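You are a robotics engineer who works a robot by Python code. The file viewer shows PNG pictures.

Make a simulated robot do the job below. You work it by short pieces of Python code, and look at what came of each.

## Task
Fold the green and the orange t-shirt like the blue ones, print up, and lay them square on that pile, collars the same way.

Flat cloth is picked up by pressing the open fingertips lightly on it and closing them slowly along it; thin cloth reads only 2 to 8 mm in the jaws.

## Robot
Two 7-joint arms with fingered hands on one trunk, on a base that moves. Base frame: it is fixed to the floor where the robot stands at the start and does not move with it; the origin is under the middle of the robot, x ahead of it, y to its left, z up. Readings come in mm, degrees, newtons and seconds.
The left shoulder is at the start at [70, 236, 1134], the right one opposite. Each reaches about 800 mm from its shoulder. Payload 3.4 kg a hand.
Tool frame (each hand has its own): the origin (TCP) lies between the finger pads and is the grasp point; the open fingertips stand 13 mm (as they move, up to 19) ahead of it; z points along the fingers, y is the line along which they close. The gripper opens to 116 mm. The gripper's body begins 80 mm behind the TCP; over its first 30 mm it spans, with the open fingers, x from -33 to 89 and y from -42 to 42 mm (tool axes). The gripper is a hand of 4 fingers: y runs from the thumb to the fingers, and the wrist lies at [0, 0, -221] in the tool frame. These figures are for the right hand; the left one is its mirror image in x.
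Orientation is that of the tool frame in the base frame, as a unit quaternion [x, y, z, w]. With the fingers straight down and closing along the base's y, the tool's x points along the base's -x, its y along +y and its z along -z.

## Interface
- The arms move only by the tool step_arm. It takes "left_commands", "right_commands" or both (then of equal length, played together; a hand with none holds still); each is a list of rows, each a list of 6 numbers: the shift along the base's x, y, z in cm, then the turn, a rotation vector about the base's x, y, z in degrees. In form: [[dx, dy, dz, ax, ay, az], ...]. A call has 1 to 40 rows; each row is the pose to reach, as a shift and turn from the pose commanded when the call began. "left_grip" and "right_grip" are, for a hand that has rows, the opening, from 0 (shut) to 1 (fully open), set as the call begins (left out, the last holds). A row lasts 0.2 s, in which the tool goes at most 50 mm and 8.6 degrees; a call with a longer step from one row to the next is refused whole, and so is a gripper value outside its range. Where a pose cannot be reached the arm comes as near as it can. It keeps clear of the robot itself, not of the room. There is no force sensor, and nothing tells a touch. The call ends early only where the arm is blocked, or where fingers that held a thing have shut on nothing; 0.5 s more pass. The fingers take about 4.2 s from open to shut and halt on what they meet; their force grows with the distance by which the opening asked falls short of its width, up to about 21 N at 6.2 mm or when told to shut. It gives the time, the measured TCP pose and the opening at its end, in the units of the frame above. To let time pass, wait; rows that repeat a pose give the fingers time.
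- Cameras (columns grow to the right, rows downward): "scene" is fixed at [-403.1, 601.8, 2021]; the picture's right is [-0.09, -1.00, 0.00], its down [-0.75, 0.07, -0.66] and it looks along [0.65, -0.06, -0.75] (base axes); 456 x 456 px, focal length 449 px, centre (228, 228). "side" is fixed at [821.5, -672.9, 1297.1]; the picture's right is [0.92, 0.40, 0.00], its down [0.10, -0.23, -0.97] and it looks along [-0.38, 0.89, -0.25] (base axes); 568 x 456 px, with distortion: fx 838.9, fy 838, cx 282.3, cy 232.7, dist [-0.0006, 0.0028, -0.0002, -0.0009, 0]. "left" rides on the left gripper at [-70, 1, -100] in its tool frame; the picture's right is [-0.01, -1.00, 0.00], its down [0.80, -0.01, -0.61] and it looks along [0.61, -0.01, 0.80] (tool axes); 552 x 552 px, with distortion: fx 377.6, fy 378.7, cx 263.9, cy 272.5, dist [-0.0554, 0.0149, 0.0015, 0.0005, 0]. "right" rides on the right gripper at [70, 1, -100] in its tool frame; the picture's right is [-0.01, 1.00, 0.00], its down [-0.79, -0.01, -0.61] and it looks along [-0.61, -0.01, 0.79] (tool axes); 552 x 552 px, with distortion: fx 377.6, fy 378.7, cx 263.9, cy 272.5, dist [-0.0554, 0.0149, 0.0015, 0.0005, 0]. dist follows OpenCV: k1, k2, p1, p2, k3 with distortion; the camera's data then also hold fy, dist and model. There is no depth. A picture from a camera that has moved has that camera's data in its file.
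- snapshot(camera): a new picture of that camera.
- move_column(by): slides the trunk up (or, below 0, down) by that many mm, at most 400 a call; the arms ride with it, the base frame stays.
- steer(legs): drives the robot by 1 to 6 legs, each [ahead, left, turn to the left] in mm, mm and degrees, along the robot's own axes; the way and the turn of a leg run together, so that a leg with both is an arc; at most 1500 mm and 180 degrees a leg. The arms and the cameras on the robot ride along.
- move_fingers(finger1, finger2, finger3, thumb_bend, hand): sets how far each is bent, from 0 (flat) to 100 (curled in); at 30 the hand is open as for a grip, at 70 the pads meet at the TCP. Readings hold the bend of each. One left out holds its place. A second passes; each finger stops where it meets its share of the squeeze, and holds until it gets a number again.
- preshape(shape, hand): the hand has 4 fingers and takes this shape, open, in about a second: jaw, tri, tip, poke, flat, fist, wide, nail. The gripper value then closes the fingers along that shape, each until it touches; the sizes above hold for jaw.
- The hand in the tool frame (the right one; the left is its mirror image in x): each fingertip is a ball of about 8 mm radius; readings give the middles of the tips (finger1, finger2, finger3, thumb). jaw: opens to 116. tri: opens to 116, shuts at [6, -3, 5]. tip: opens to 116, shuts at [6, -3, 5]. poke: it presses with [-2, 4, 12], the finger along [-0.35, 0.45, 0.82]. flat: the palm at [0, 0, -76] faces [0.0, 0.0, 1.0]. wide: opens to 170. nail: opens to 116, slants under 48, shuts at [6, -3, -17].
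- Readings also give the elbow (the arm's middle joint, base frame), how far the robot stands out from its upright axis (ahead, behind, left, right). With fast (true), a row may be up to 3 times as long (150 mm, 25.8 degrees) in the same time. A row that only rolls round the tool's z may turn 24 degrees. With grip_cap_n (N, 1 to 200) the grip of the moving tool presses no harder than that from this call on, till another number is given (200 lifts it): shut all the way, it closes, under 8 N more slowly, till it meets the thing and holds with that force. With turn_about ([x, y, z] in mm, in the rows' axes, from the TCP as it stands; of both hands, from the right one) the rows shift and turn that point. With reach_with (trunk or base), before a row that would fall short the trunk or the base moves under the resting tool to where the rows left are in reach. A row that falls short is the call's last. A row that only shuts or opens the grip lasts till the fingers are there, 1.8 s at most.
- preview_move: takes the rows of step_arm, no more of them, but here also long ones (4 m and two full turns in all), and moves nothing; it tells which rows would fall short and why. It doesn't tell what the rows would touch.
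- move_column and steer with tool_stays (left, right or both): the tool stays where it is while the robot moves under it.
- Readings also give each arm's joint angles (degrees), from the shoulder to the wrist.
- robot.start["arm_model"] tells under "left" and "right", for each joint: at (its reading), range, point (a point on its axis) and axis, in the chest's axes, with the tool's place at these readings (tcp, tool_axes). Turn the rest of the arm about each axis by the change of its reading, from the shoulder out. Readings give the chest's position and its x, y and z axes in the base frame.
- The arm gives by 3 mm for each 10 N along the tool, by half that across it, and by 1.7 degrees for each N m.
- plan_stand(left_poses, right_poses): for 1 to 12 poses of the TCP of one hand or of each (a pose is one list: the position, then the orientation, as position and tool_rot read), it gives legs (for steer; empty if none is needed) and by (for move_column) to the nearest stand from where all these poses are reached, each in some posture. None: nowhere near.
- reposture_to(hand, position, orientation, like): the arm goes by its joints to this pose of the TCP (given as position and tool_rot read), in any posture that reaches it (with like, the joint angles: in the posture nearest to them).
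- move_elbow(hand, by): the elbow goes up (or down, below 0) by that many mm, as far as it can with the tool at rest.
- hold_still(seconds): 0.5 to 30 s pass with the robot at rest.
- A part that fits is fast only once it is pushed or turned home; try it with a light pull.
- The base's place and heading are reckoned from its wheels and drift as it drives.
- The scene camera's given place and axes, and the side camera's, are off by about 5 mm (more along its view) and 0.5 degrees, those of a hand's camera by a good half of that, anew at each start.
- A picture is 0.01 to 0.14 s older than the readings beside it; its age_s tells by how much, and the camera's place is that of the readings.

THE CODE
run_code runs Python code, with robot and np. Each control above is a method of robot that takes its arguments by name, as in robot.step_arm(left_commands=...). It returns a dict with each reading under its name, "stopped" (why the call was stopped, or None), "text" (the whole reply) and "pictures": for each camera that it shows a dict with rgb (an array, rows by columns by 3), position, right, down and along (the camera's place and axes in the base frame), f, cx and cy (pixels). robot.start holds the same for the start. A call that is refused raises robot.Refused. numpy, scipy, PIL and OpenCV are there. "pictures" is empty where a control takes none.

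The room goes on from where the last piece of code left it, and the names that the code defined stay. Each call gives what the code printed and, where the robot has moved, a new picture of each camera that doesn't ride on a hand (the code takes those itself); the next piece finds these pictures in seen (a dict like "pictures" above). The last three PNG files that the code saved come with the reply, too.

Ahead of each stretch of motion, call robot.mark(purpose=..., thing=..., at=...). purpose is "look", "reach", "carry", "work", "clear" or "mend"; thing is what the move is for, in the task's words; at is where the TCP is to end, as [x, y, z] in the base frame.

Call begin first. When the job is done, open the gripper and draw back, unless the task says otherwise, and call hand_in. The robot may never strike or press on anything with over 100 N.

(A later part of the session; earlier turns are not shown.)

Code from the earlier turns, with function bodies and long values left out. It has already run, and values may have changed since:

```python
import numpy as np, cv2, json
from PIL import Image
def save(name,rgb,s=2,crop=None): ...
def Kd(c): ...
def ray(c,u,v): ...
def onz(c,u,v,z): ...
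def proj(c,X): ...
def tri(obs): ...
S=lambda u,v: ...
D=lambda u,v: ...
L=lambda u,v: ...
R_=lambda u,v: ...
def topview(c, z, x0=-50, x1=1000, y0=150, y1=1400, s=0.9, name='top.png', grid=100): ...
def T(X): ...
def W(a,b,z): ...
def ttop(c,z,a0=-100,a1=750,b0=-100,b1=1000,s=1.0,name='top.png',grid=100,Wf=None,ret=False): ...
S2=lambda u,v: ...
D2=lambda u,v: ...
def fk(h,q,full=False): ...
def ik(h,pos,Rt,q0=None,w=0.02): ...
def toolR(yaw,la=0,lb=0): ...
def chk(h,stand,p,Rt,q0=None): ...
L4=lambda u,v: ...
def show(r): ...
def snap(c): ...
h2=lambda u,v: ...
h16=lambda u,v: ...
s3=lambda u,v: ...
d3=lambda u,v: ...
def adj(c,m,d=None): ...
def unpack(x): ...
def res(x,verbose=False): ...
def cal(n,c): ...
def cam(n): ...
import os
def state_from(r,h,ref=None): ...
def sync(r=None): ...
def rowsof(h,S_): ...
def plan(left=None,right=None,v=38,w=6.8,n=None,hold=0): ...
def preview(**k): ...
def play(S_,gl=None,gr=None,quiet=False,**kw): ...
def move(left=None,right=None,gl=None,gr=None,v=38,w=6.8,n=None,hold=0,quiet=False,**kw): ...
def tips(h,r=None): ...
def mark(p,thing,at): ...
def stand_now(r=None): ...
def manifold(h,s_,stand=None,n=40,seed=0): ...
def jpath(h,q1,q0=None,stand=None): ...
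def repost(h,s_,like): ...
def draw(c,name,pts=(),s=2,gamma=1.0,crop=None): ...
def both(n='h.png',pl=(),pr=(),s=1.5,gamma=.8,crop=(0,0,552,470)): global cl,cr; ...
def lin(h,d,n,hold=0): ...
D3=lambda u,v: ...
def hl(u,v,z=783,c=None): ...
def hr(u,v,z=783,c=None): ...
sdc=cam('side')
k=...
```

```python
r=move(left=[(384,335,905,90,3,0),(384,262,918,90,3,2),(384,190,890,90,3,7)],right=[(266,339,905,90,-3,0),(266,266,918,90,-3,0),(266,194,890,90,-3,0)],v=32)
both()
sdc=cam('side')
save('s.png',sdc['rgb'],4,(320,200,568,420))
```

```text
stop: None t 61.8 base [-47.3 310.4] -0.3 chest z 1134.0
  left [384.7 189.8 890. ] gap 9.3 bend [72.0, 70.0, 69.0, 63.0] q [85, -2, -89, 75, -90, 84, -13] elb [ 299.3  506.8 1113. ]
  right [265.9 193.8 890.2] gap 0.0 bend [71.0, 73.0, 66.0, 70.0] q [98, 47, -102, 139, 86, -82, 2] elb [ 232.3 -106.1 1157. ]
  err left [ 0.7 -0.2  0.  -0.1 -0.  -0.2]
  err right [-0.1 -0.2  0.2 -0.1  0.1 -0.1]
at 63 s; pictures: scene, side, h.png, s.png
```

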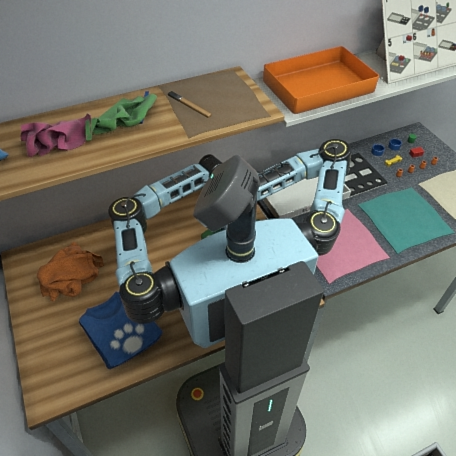

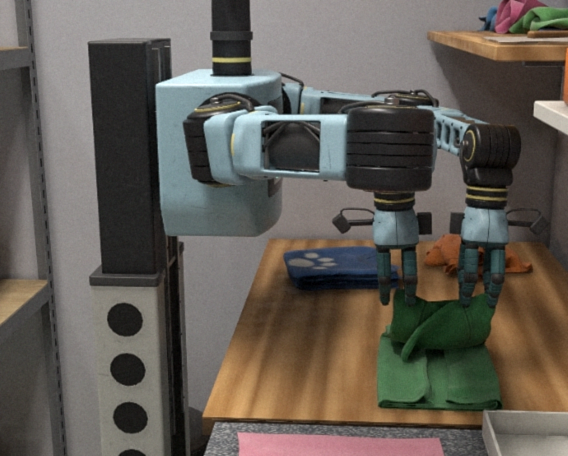

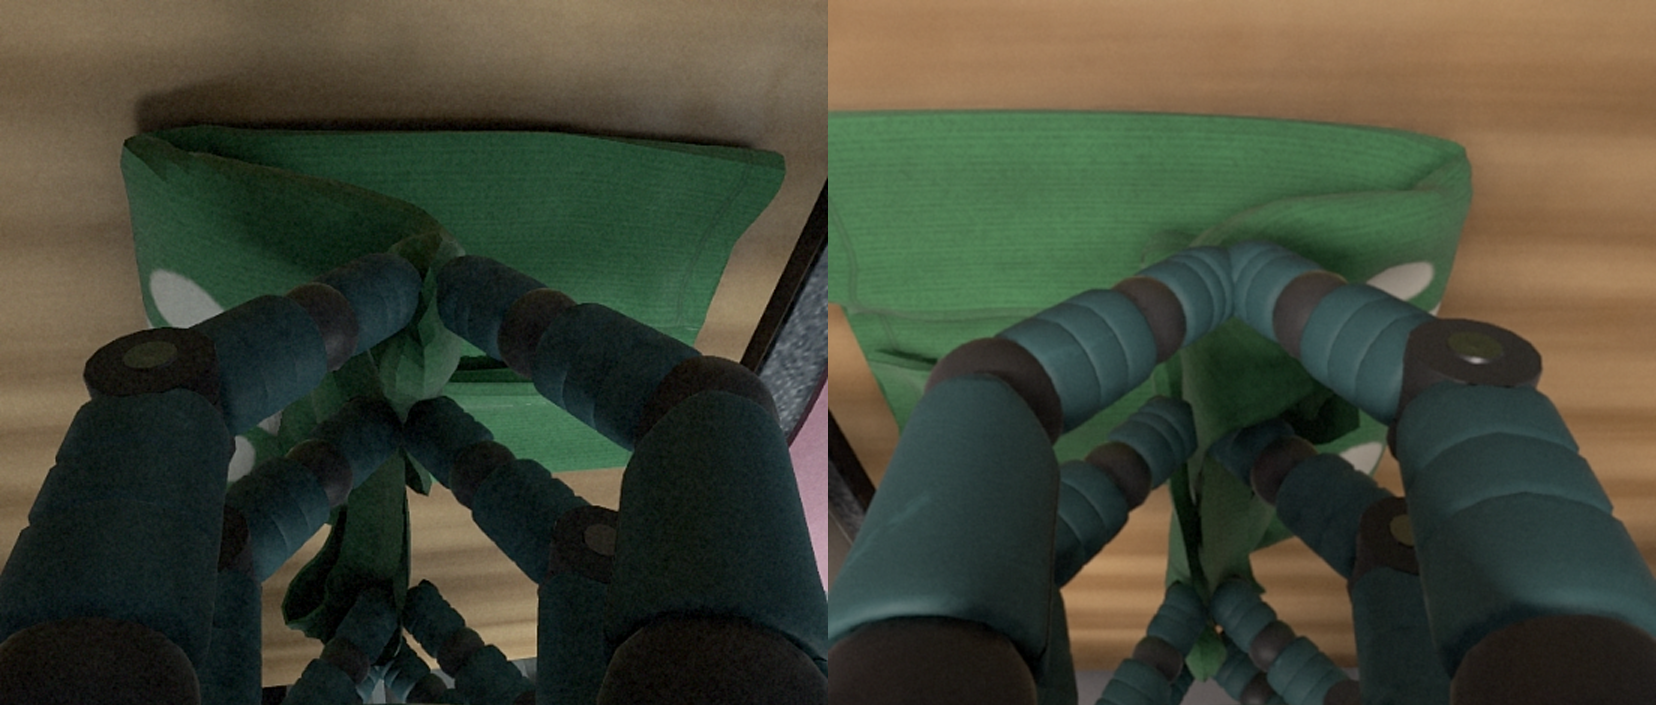

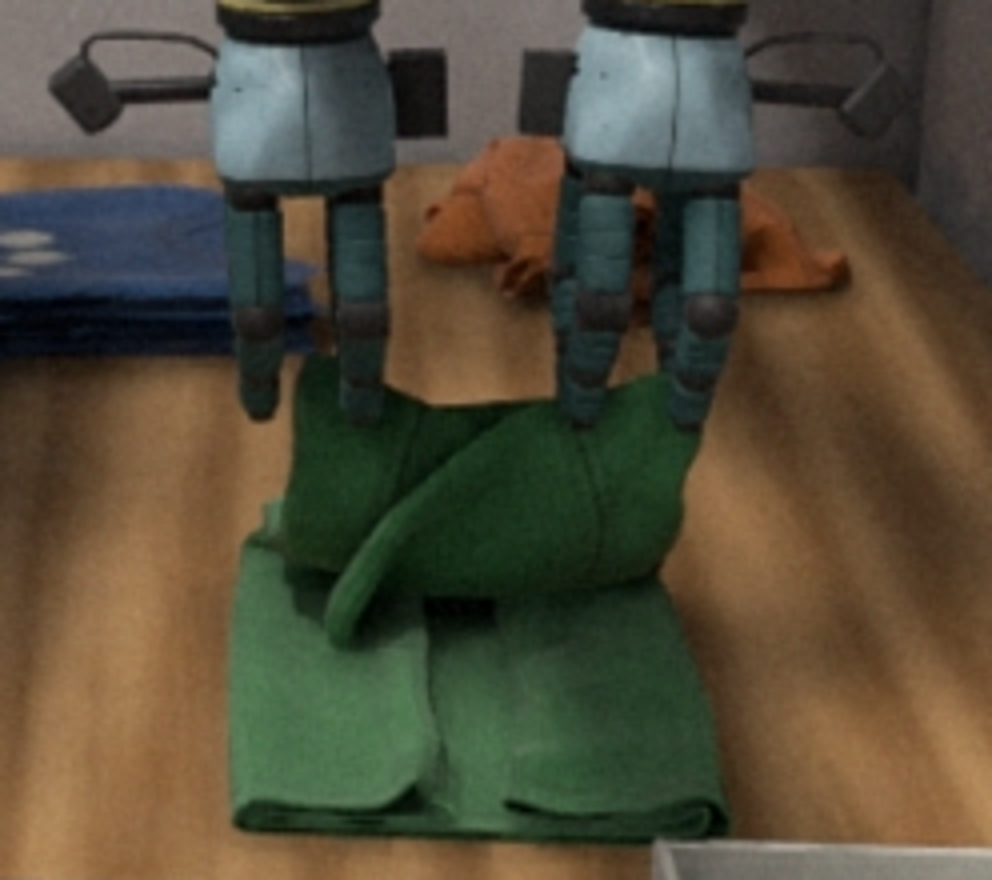

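```python
r=move(left=[(384,128,848,90,3,13),(384,99,818,90,3,15)],right=[(265,132,848,90,-3,-3),(264,103,818,90,-3,-5)],v=26)
both()
sdc=cam('side')
save('s.png',sdc['rgb'],4,(320,240,568,440))
```

```text
stop: None t 66.4 base [-47.3 310.4] -0.3 chest z 1134.0
  left [384.5  99.6 818. ] gap 9.3 bend [73.0, 70.0, 69.0, 63.0] q [76, -18, -92, 52, -94, 71, -21] elb [ 270.5  434.2 1072. ]
  right [264.2 103.3 817.8] gap 0.0 bend [71.0, 73.0, 66.0, 70.0] q [89, 74, -113, 142, 70, -70, -19] elb [ 126.6 -181.2 1122. ]
  err left [ 0.5  0.6  0.  -0.1  0.1 -0. ]
  err right [ 0.2  0.3 -0.2 -0.  -0.  -0.1]
at 67 s; pictures: scene, side, h.png, s.png
```

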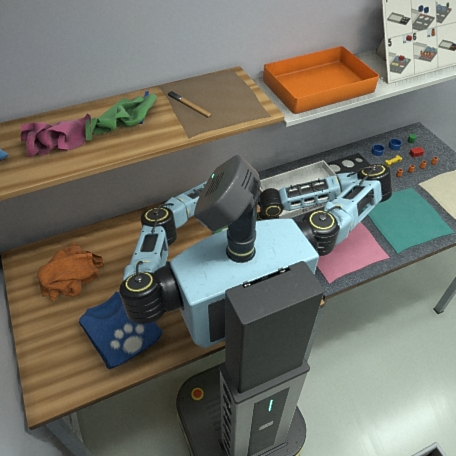

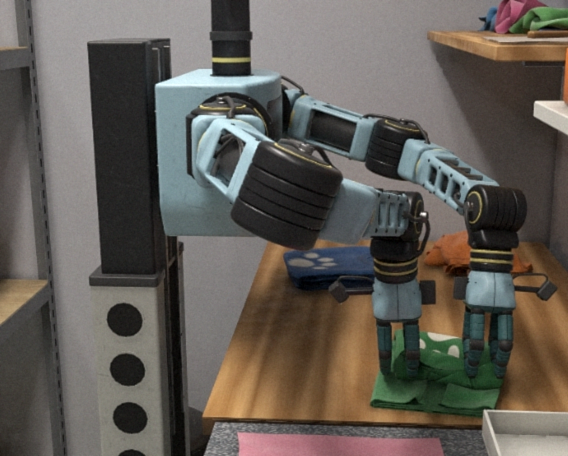

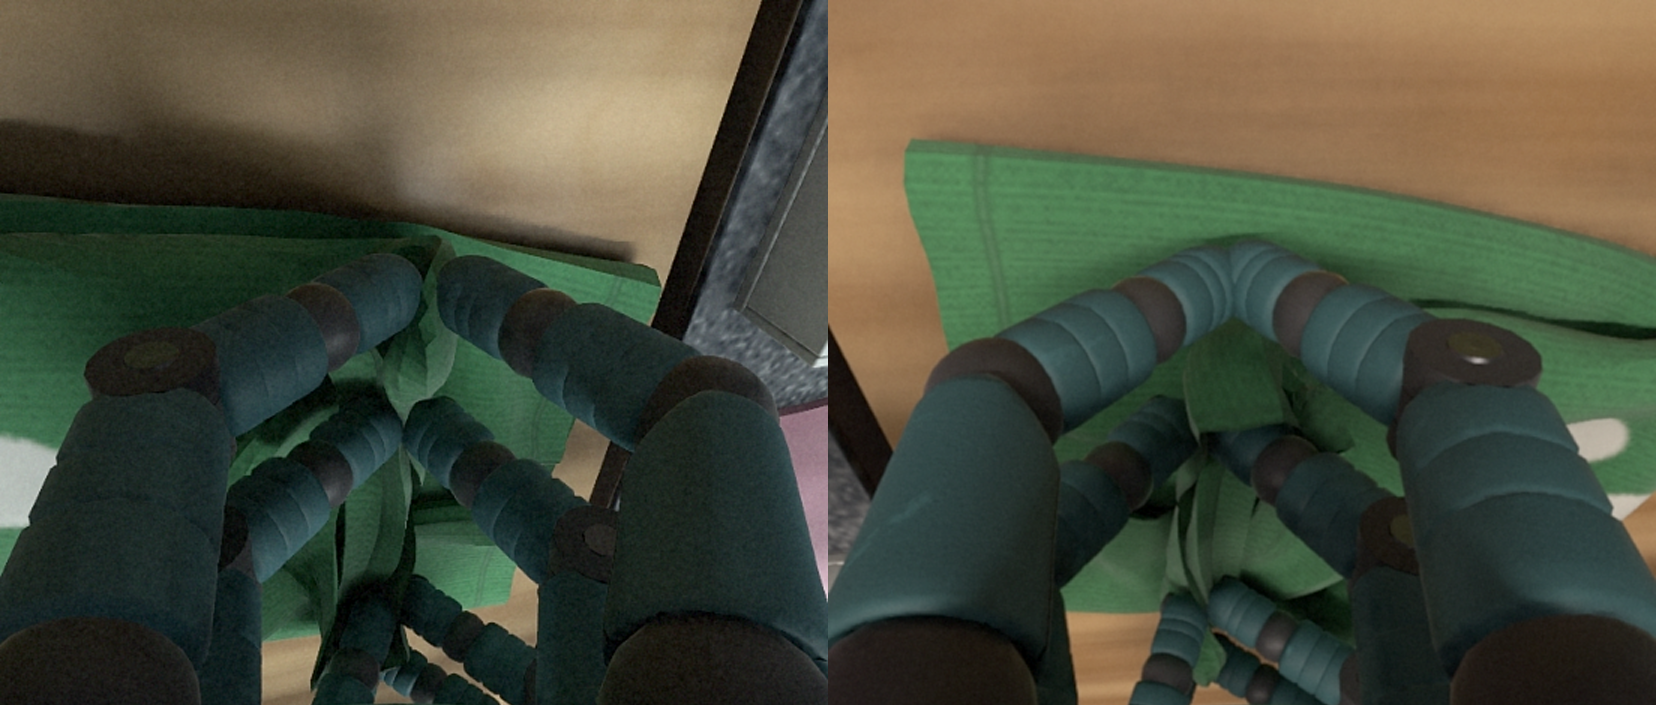

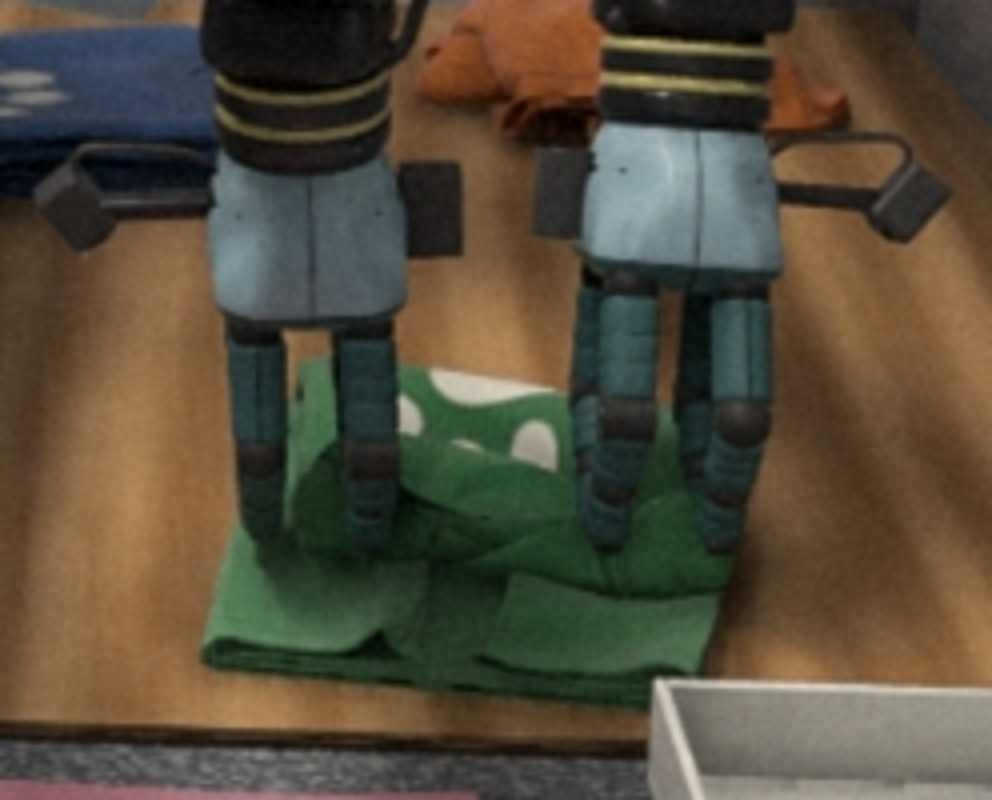

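```python
D4=lambda u,v,x0=320,y0=240:(x0+(u+.5)/4-.5,y0+(v+.5)/4-.5)
print('hem near',hr(908,143,786),'near edge',hr(1300,185,786),hr(1650,255,786),'hem far',hl(657,275,788),'far edge',hl(430,225,790),hl(5,193,790))
print('top near edge',hr(1420,310,797),hr(1650,335,797),'top far edge',hl(5,233,797),hl(380,238,797))
print('side',[T(onz(sdc,*D4(u,v),z)) for u,v,z in[(203,655,785),(700,695,785),(305,358,805),(680,410,805),(565,392,805)]])
a1=ttop(cl,792,190,450,-10,300,2.5,'t1.png',25);a2=ttop(cr,792,190,450,-10,300,2.5,'t2.png',25)
def cat(out,*ns):
    Image.fromarray(np.hstack([np.array(Image.open(n)) for n in ns])).save(out)
    for n in ns: os.remove(n)
cat('t.png','t1.png','t2.png')
```

```text
hem near [222.4  41.3 786. ] near edge [234.7 123.4 786. ] [255.  219.7 786. ] hem far [384.6  13.7 788. ] far edge [406.   83.6 790. ] [420.9 168.  790. ]
top near edge [262.1 153.3 797. ] [273.  220.9 797. ] top far edge [415.9 168.2 797. ] [407.1  97.2 797. ]
side [array([223.2,  38. , 785. ]), array([385.7,  17.8, 785. ]), array([269.3, 266.1, 805. ]), array([410.1, 218.1, 805. ]), array([368.5, 234.5, 805. ])]
at 67 s; pictures: t.png
```

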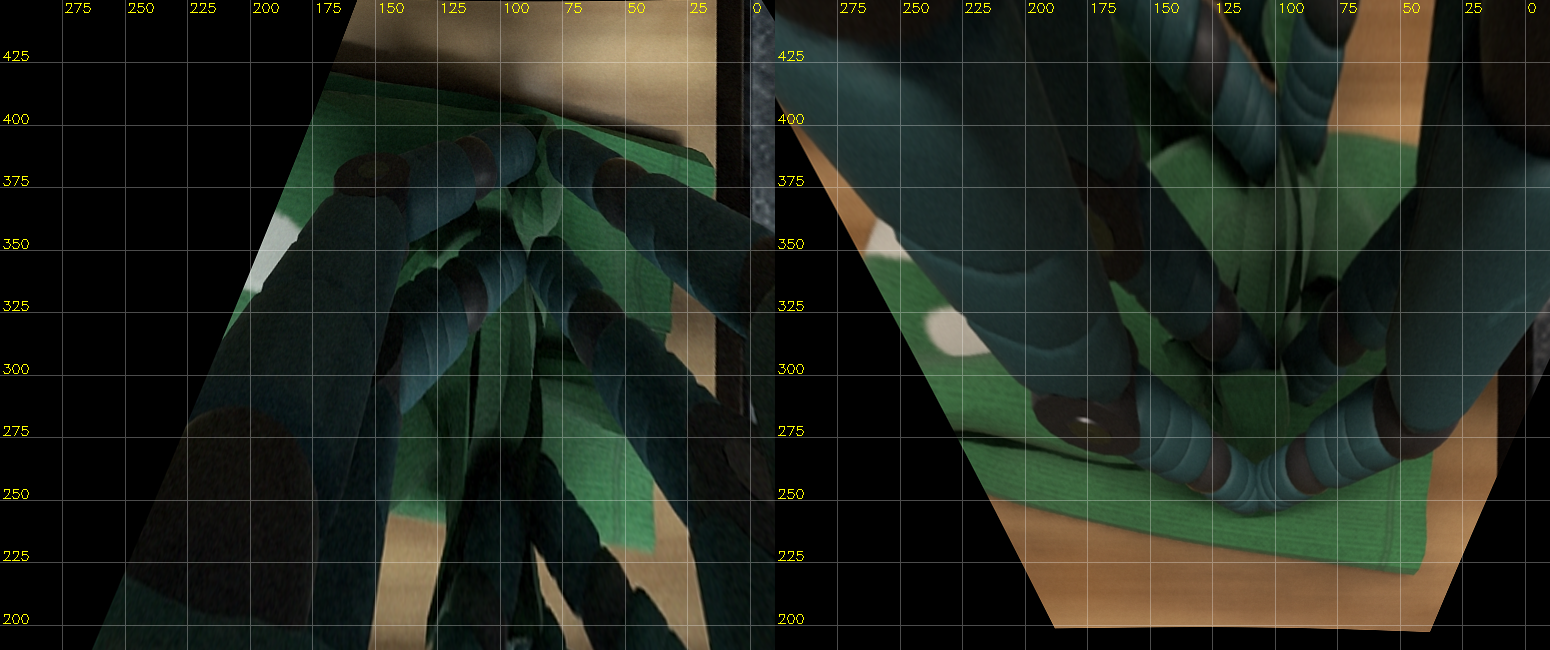

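```python
k=dict(left=[(381,90,826,85,3,18),(377,81,816,81,3,20)],right=[(262,103,826,85,-3,-5),(260,102,815,81,-3,-5)],v=10,w=4)
preview(**k)
r=move(**k)
mark('clear','green t-shirt: let go of the shoulders',(258,90,817))
S1={'left':lin('left',[-2,-12,2,0,0,3],5,1),'right':lin('right',[-2,-13,0,0,0,0],5,1)}
print(robot.preview_move(left_commands=rowsof('left',S1['left']),right_commands=rowsof('right',S1['right']))['text'])
r=play(S1,gl=30,gr=30)
both()
sdc=cam('side')
save('s.png',sdc['rgb'],4,(320,240,568,440))
```

```text
4 rows: every row is in reach
left fingertips at the last pose, as now bent (base frame): [[665.0, 423.0, 812.0], [627.0, 419.0, 809.0], [629.0, 404.0, 813.0], [667.0, 407.0, 819.0]]
right fingertips at the last pose, as now bent (base frame): [[509.0, 403.0, 809.0], [547.0, 405.0, 811.0], [549.0, 390.0, 810.0], [511.0, 393.0, 809.0]]
stop: None t 71.6 base [-47.3 310.4] -0.3 chest z 1134.6
  left [377.1  81.  815.5] gap 9.3 bend [73.0, 71.0, 69.0, 63.0] q [74, -18, -92, 54, -95, 66, -29] elb [ 269.2  436.7 1065. ]
  right [260.1 102.4 815.1] gap 0.0 bend [71.0, 73.0, 66.0, 70.0] q [90, 74, -115, 142, 69, -70, -10] elb [ 124.4 -181.5 1123. ]
  err left [ 0.1 -0.  -0.5  0.2  0.1 -0.1]
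  err right [ 0.1  0.4  0.1 -0.   0.1 -0.1]
every row is in reach
left fingertips at the last pose, as now bent (base frame): [[667.0, 411.0, 814.0], [629.0, 407.0, 810.0], [631.0, 392.0, 816.0], [669.0, 396.0, 822.0]]
right fingertips at the last pose, as now bent (base frame): [[511.0, 390.0, 809.0], [549.0, 392.0, 811.0], [552.0, 377.0, 810.0], [514.0, 380.0, 809.0]]
stop: None t 73.3 base [-47.3 310.4] -0.3 chest z 1134.6
  left [375.5  69.3 817.8] gap 30.2 bend [60.0, 59.0, 59.0, 60.0] q [73, -18, -91, 54, -95, 63, -30] elb [ 268.   436.1 1061. ]
  right [258.4  89.4 815.1] gap 30.1 bend [60.0, 59.0, 59.0, 60.0] q [90, 78, -115, 143, 69, -70, -13] elb [ 108.5 -187.7 1123. ]
  err left [ 0.5  0.3 -0.2  0.1  0.   0. ]
  err right [ 0.4  0.4  0.1 -0.   0.1 -0.1]
at 73 s; pictures: scene, side, h.png, s.png
```

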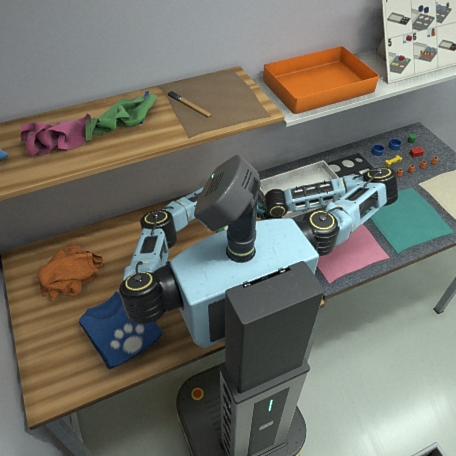

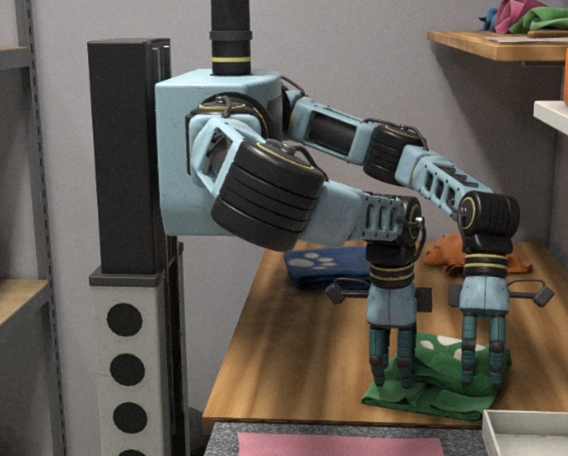

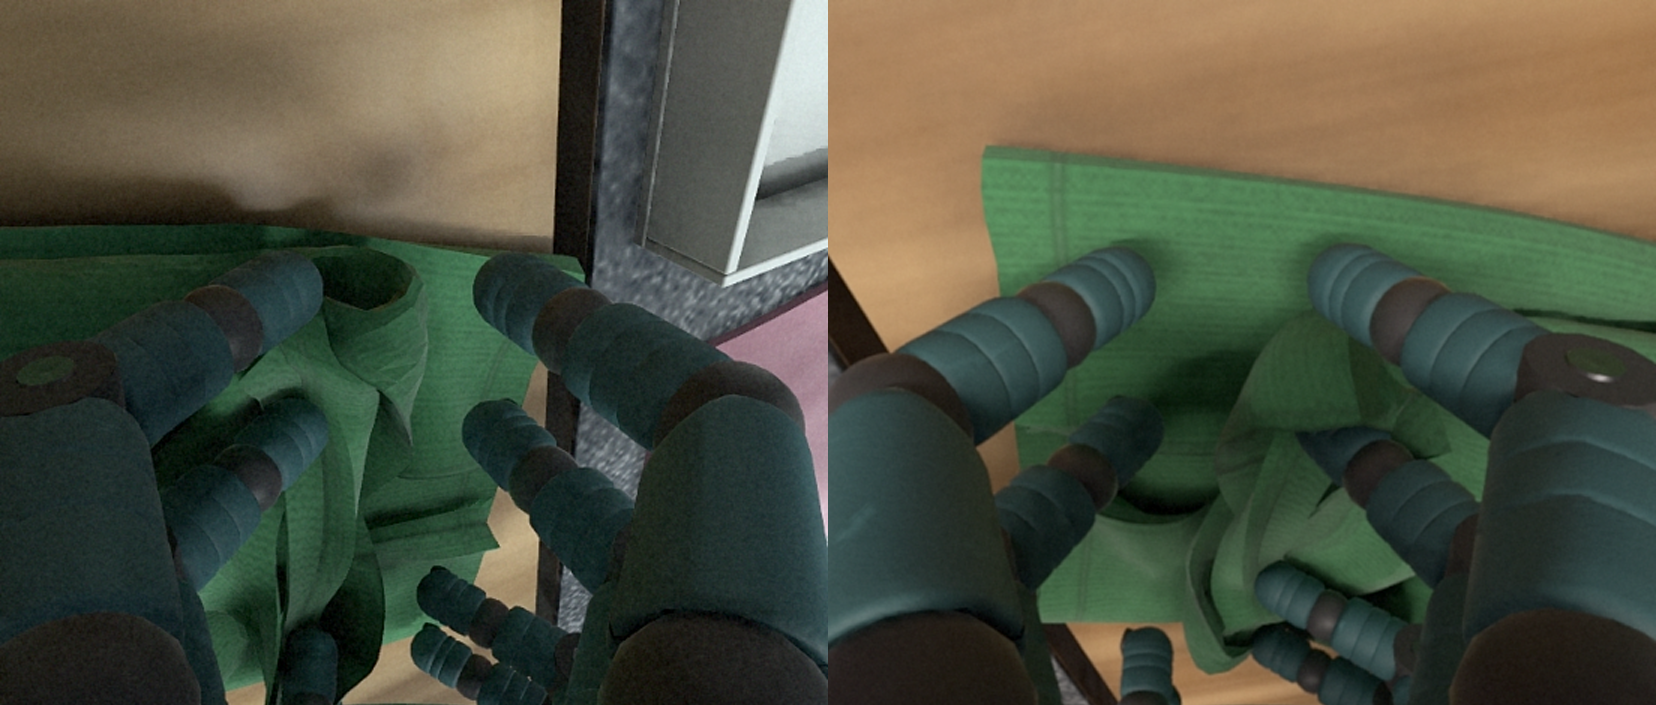

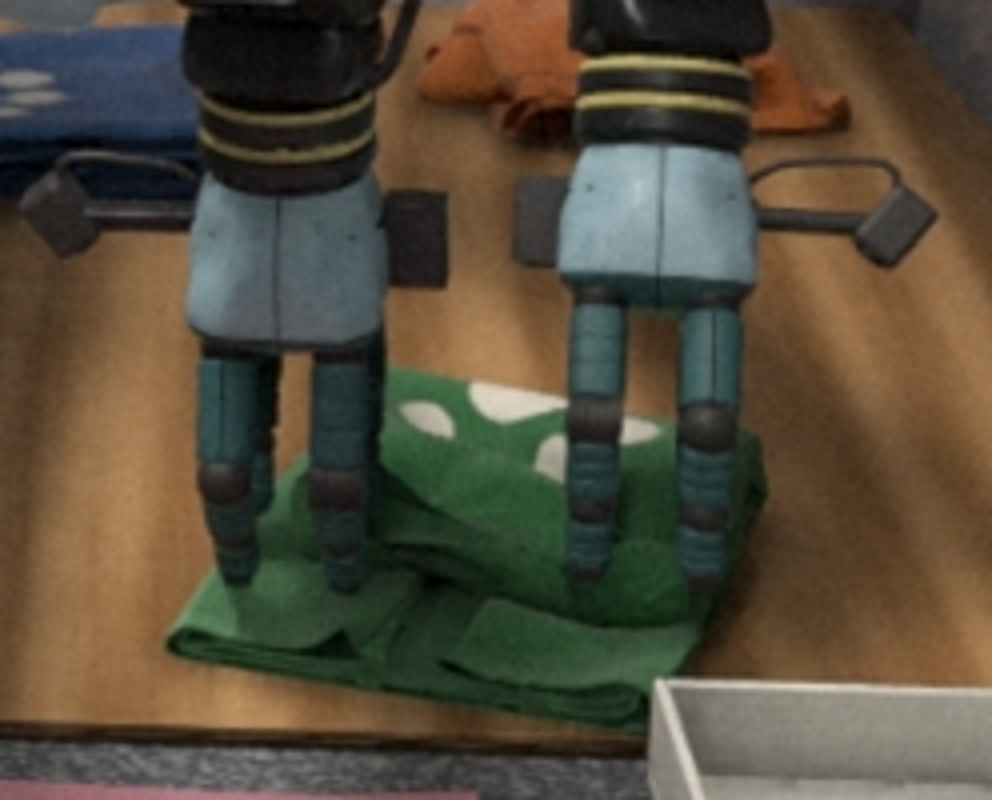

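```python
print('hem near',hr(985,148,786),'near edge',hr(1300,183,786),hr(1650,240,786),'hem far',hl(583,265,788),'far edge',hl(300,228,790),hl(5,227,790))
print('side',[T(onz(sdc,*D4(u,v),z)) for u,v,z in[(166,645,785),(645,715,785),(390,370,805),(765,490,790),(570,392,805)]])
print(tips('left'),tips('right'))
draw(cl,'l.png',s=2,gamma=.65);draw(cr,'r.png',s=2,gamma=.65)
```

```text
hem near [210.6  50.6 786. ] near edge [230.6 113.9 786. ] [261.4 203.3 786. ] hem far [367.4  -3.3 788. ] far edge [402.1  75.2 790. ] [418.6 128.1 790. ]
side [array([210.8,  45. , 785. ]), array([365.5,   2.5, 785. ]), array([302.3, 254.6, 805. ]), array([435.7, 177.3, 790. ]), array([370.4, 234.6, 805. ])]
[[396.6  85.8 805.5]
 [359.5  92.4 803.3]
 [352.6  48.9 822.4]
 [391.1  43.3 822.6]] [[243.  115.1 812. ]
 [280.6 109.2 812.7]
 [274.2  62.7 808.4]
 [237.7  70.7 807.2]]
at 73 s; pictures: l.png, r.png
```

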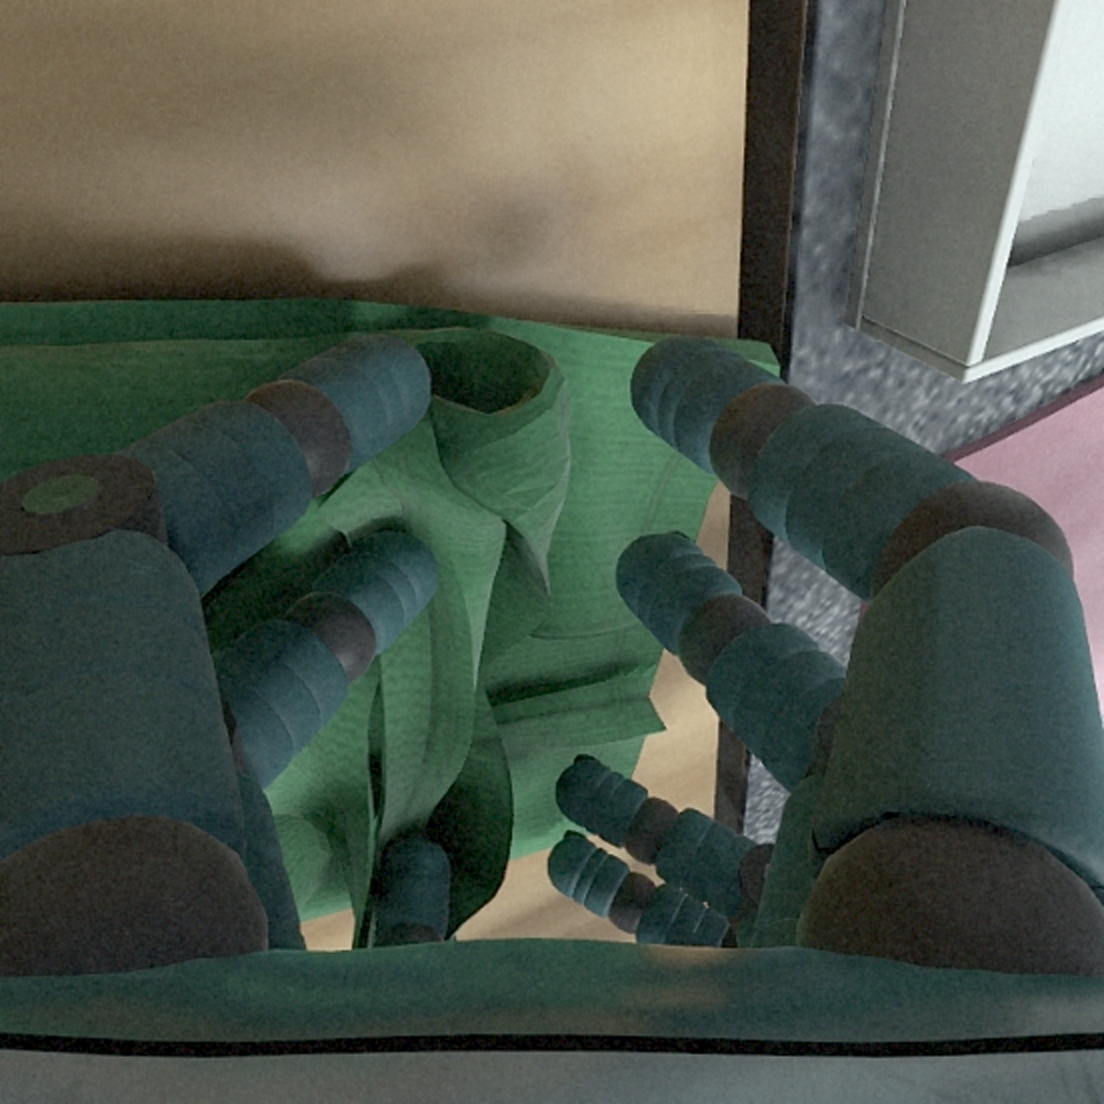

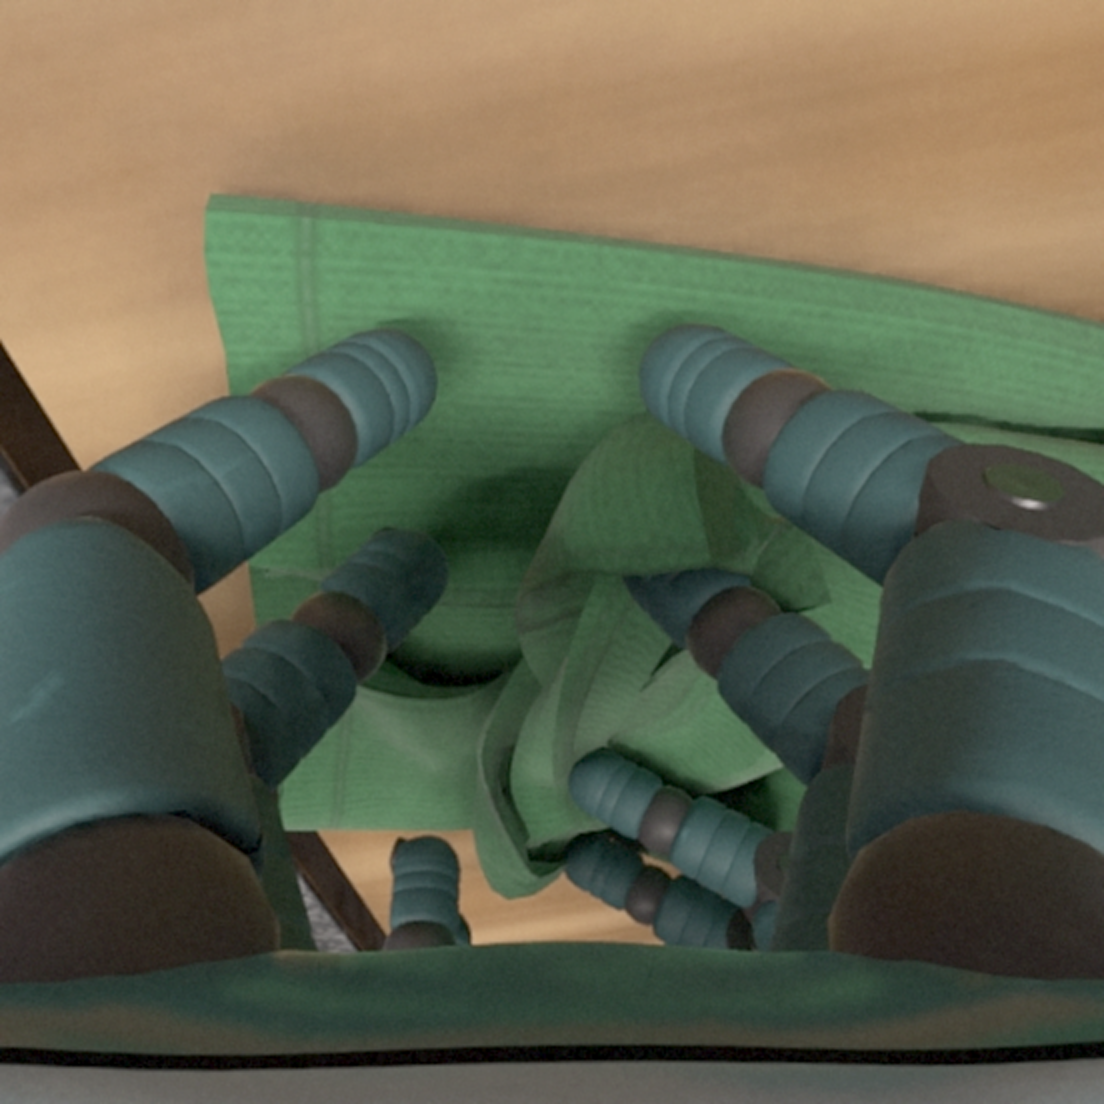

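```python
k=dict(left=[(371,57,826,76,3,27),(360,24,829,73,3,33),(358,20,850,73,3,35)],right=[(250,77,815,72,2,-5),(222,38,813,62,10,-5),(218,32,838,62,12,-3)],v=11,w=4)
preview(**k)
mark('work','green t-shirt: smooth the collar flat',(222,38,813))
r=move(**k)
both()
sdc=cam('side')
save('s.png',sdc['rgb'],4,(320,240,568,440))
```

```text
11 rows: every row is in reach
left fingertips at the last pose, as now bent (base frame): [[667.0, 372.0, 836.0], [630.0, 370.0, 830.0], [629.0, 330.0, 857.0], [667.0, 333.0, 861.0]]
right fingertips at the last pose, as now bent (base frame): [[495.0, 346.0, 836.0], [532.0, 340.0, 828.0], [524.0, 294.0, 830.0], [489.0, 301.0, 838.0]]
stop: None t 76.2 base [-47.3 310.4] -0.3 chest z 1134.6
  left [358.1  19.7 849.4] gap 29.8 bend [60.0, 60.0, 59.0, 60.0] q [72, -18, -88, 58, -96, 54, -36] elb [ 266.7  435.5 1057. ]
  right [218.1  32.5 837.5] gap 30.1 bend [60.0, 59.0, 59.0, 60.0] q [91, 88, -110, 140, 87, -83, -11] elb [  63.9 -197.9 1126. ]
  err left [ 0.1 -0.3 -0.6  0.1  0.  -0. ]
  err right [ 0.1  0.5 -0.5  0.2  0.2 -0.3]
at 76 s; pictures: scene, side, h.png, s.png
```

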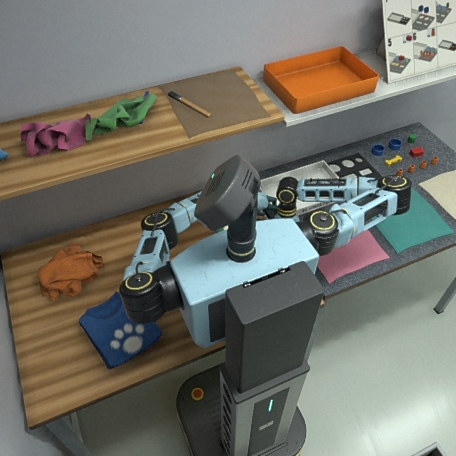

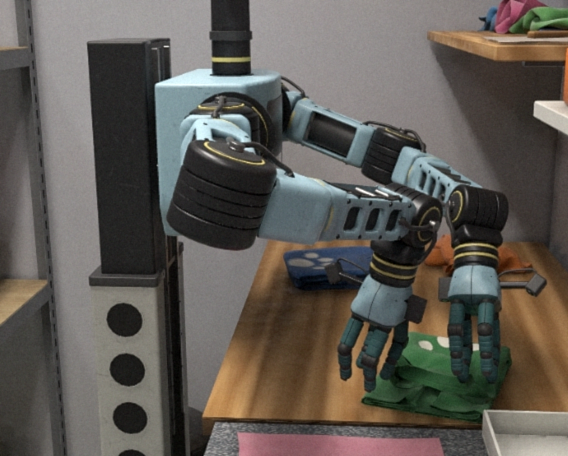

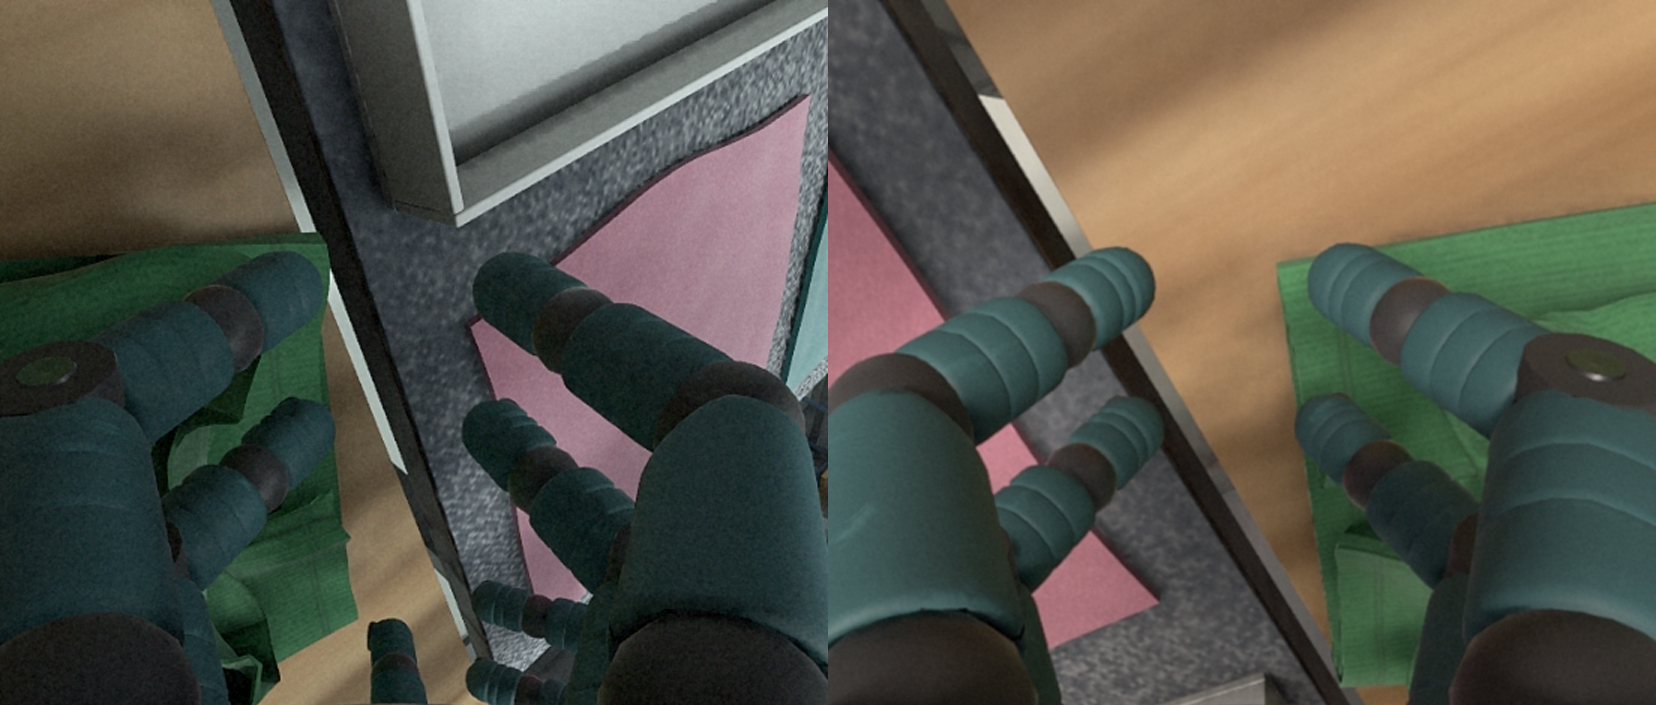

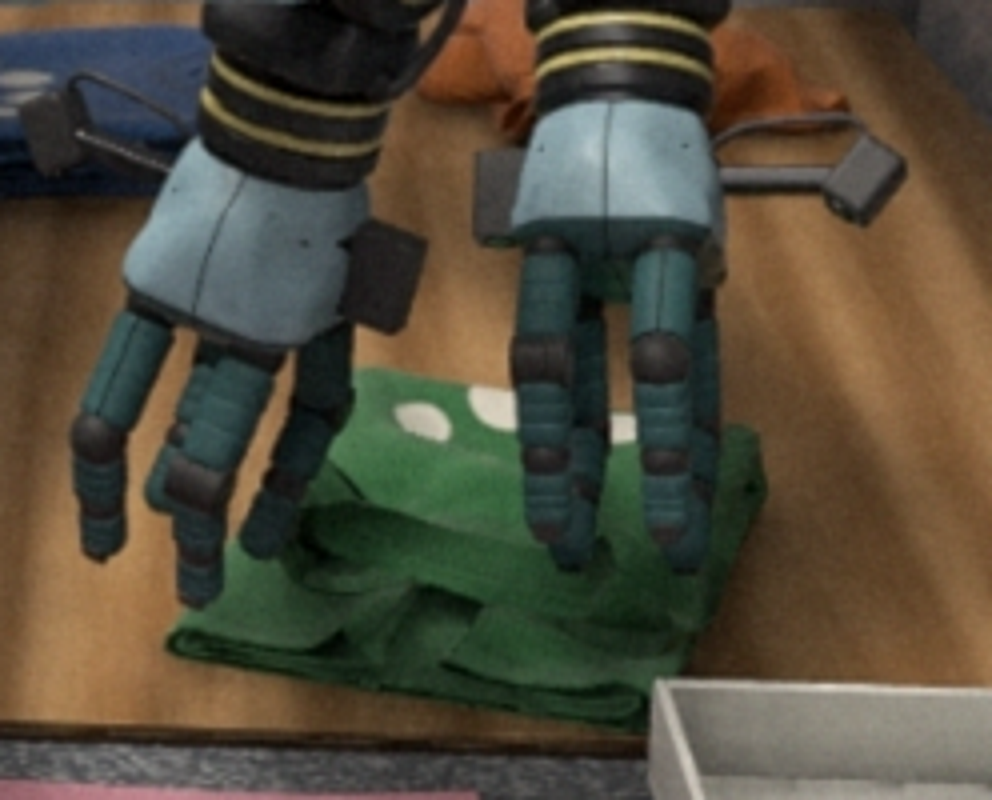

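```python
mark('reach','folded green t-shirt: fold end',(255,170,905))
k=dict(left=[(375,70,890,72,3,22),(405,125,905,71,3,12)],right=[(235,90,885,68,6,-2),(258,170,905,71,0,0)])
r=move(**k)
both(gamma=.7)
sdc=cam('side')
save('s.png',sdc['rgb'],4,(320,240,568,440))
a1=ttop(cl,800,170,490,-20,300,2.5,'t1.png',25);a2=ttop(cr,800,170,490,-20,300,2.5,'t2.png',25);cat('t.png','t1.png','t2.png')
```

```text
stop: None t 78.0 base [-47.3 310.3] -0.3 chest z 1135.0
  left [405.  124.6 904.8] gap 29.6 bend [60.0, 60.0, 59.0, 60.0] q [86, -15, -86, 55, -89, 81, -39] elb [ 283.8  448.7 1117. ]
  right [257.9 169.7 905.1] gap 30.1 bend [60.0, 59.0, 59.0, 60.0] q [101, 53, -102, 141, 92, -83, 16] elb [ 210.3 -127.1 1165. ]
  err left [ 0.  -0.4 -0.2 -0.   0.2  0.1]
  err right [-0.1 -0.3  0.1  0.1  0.3  0.1]
at 78 s; pictures: scene, side, h.png, s.png, t.png
```

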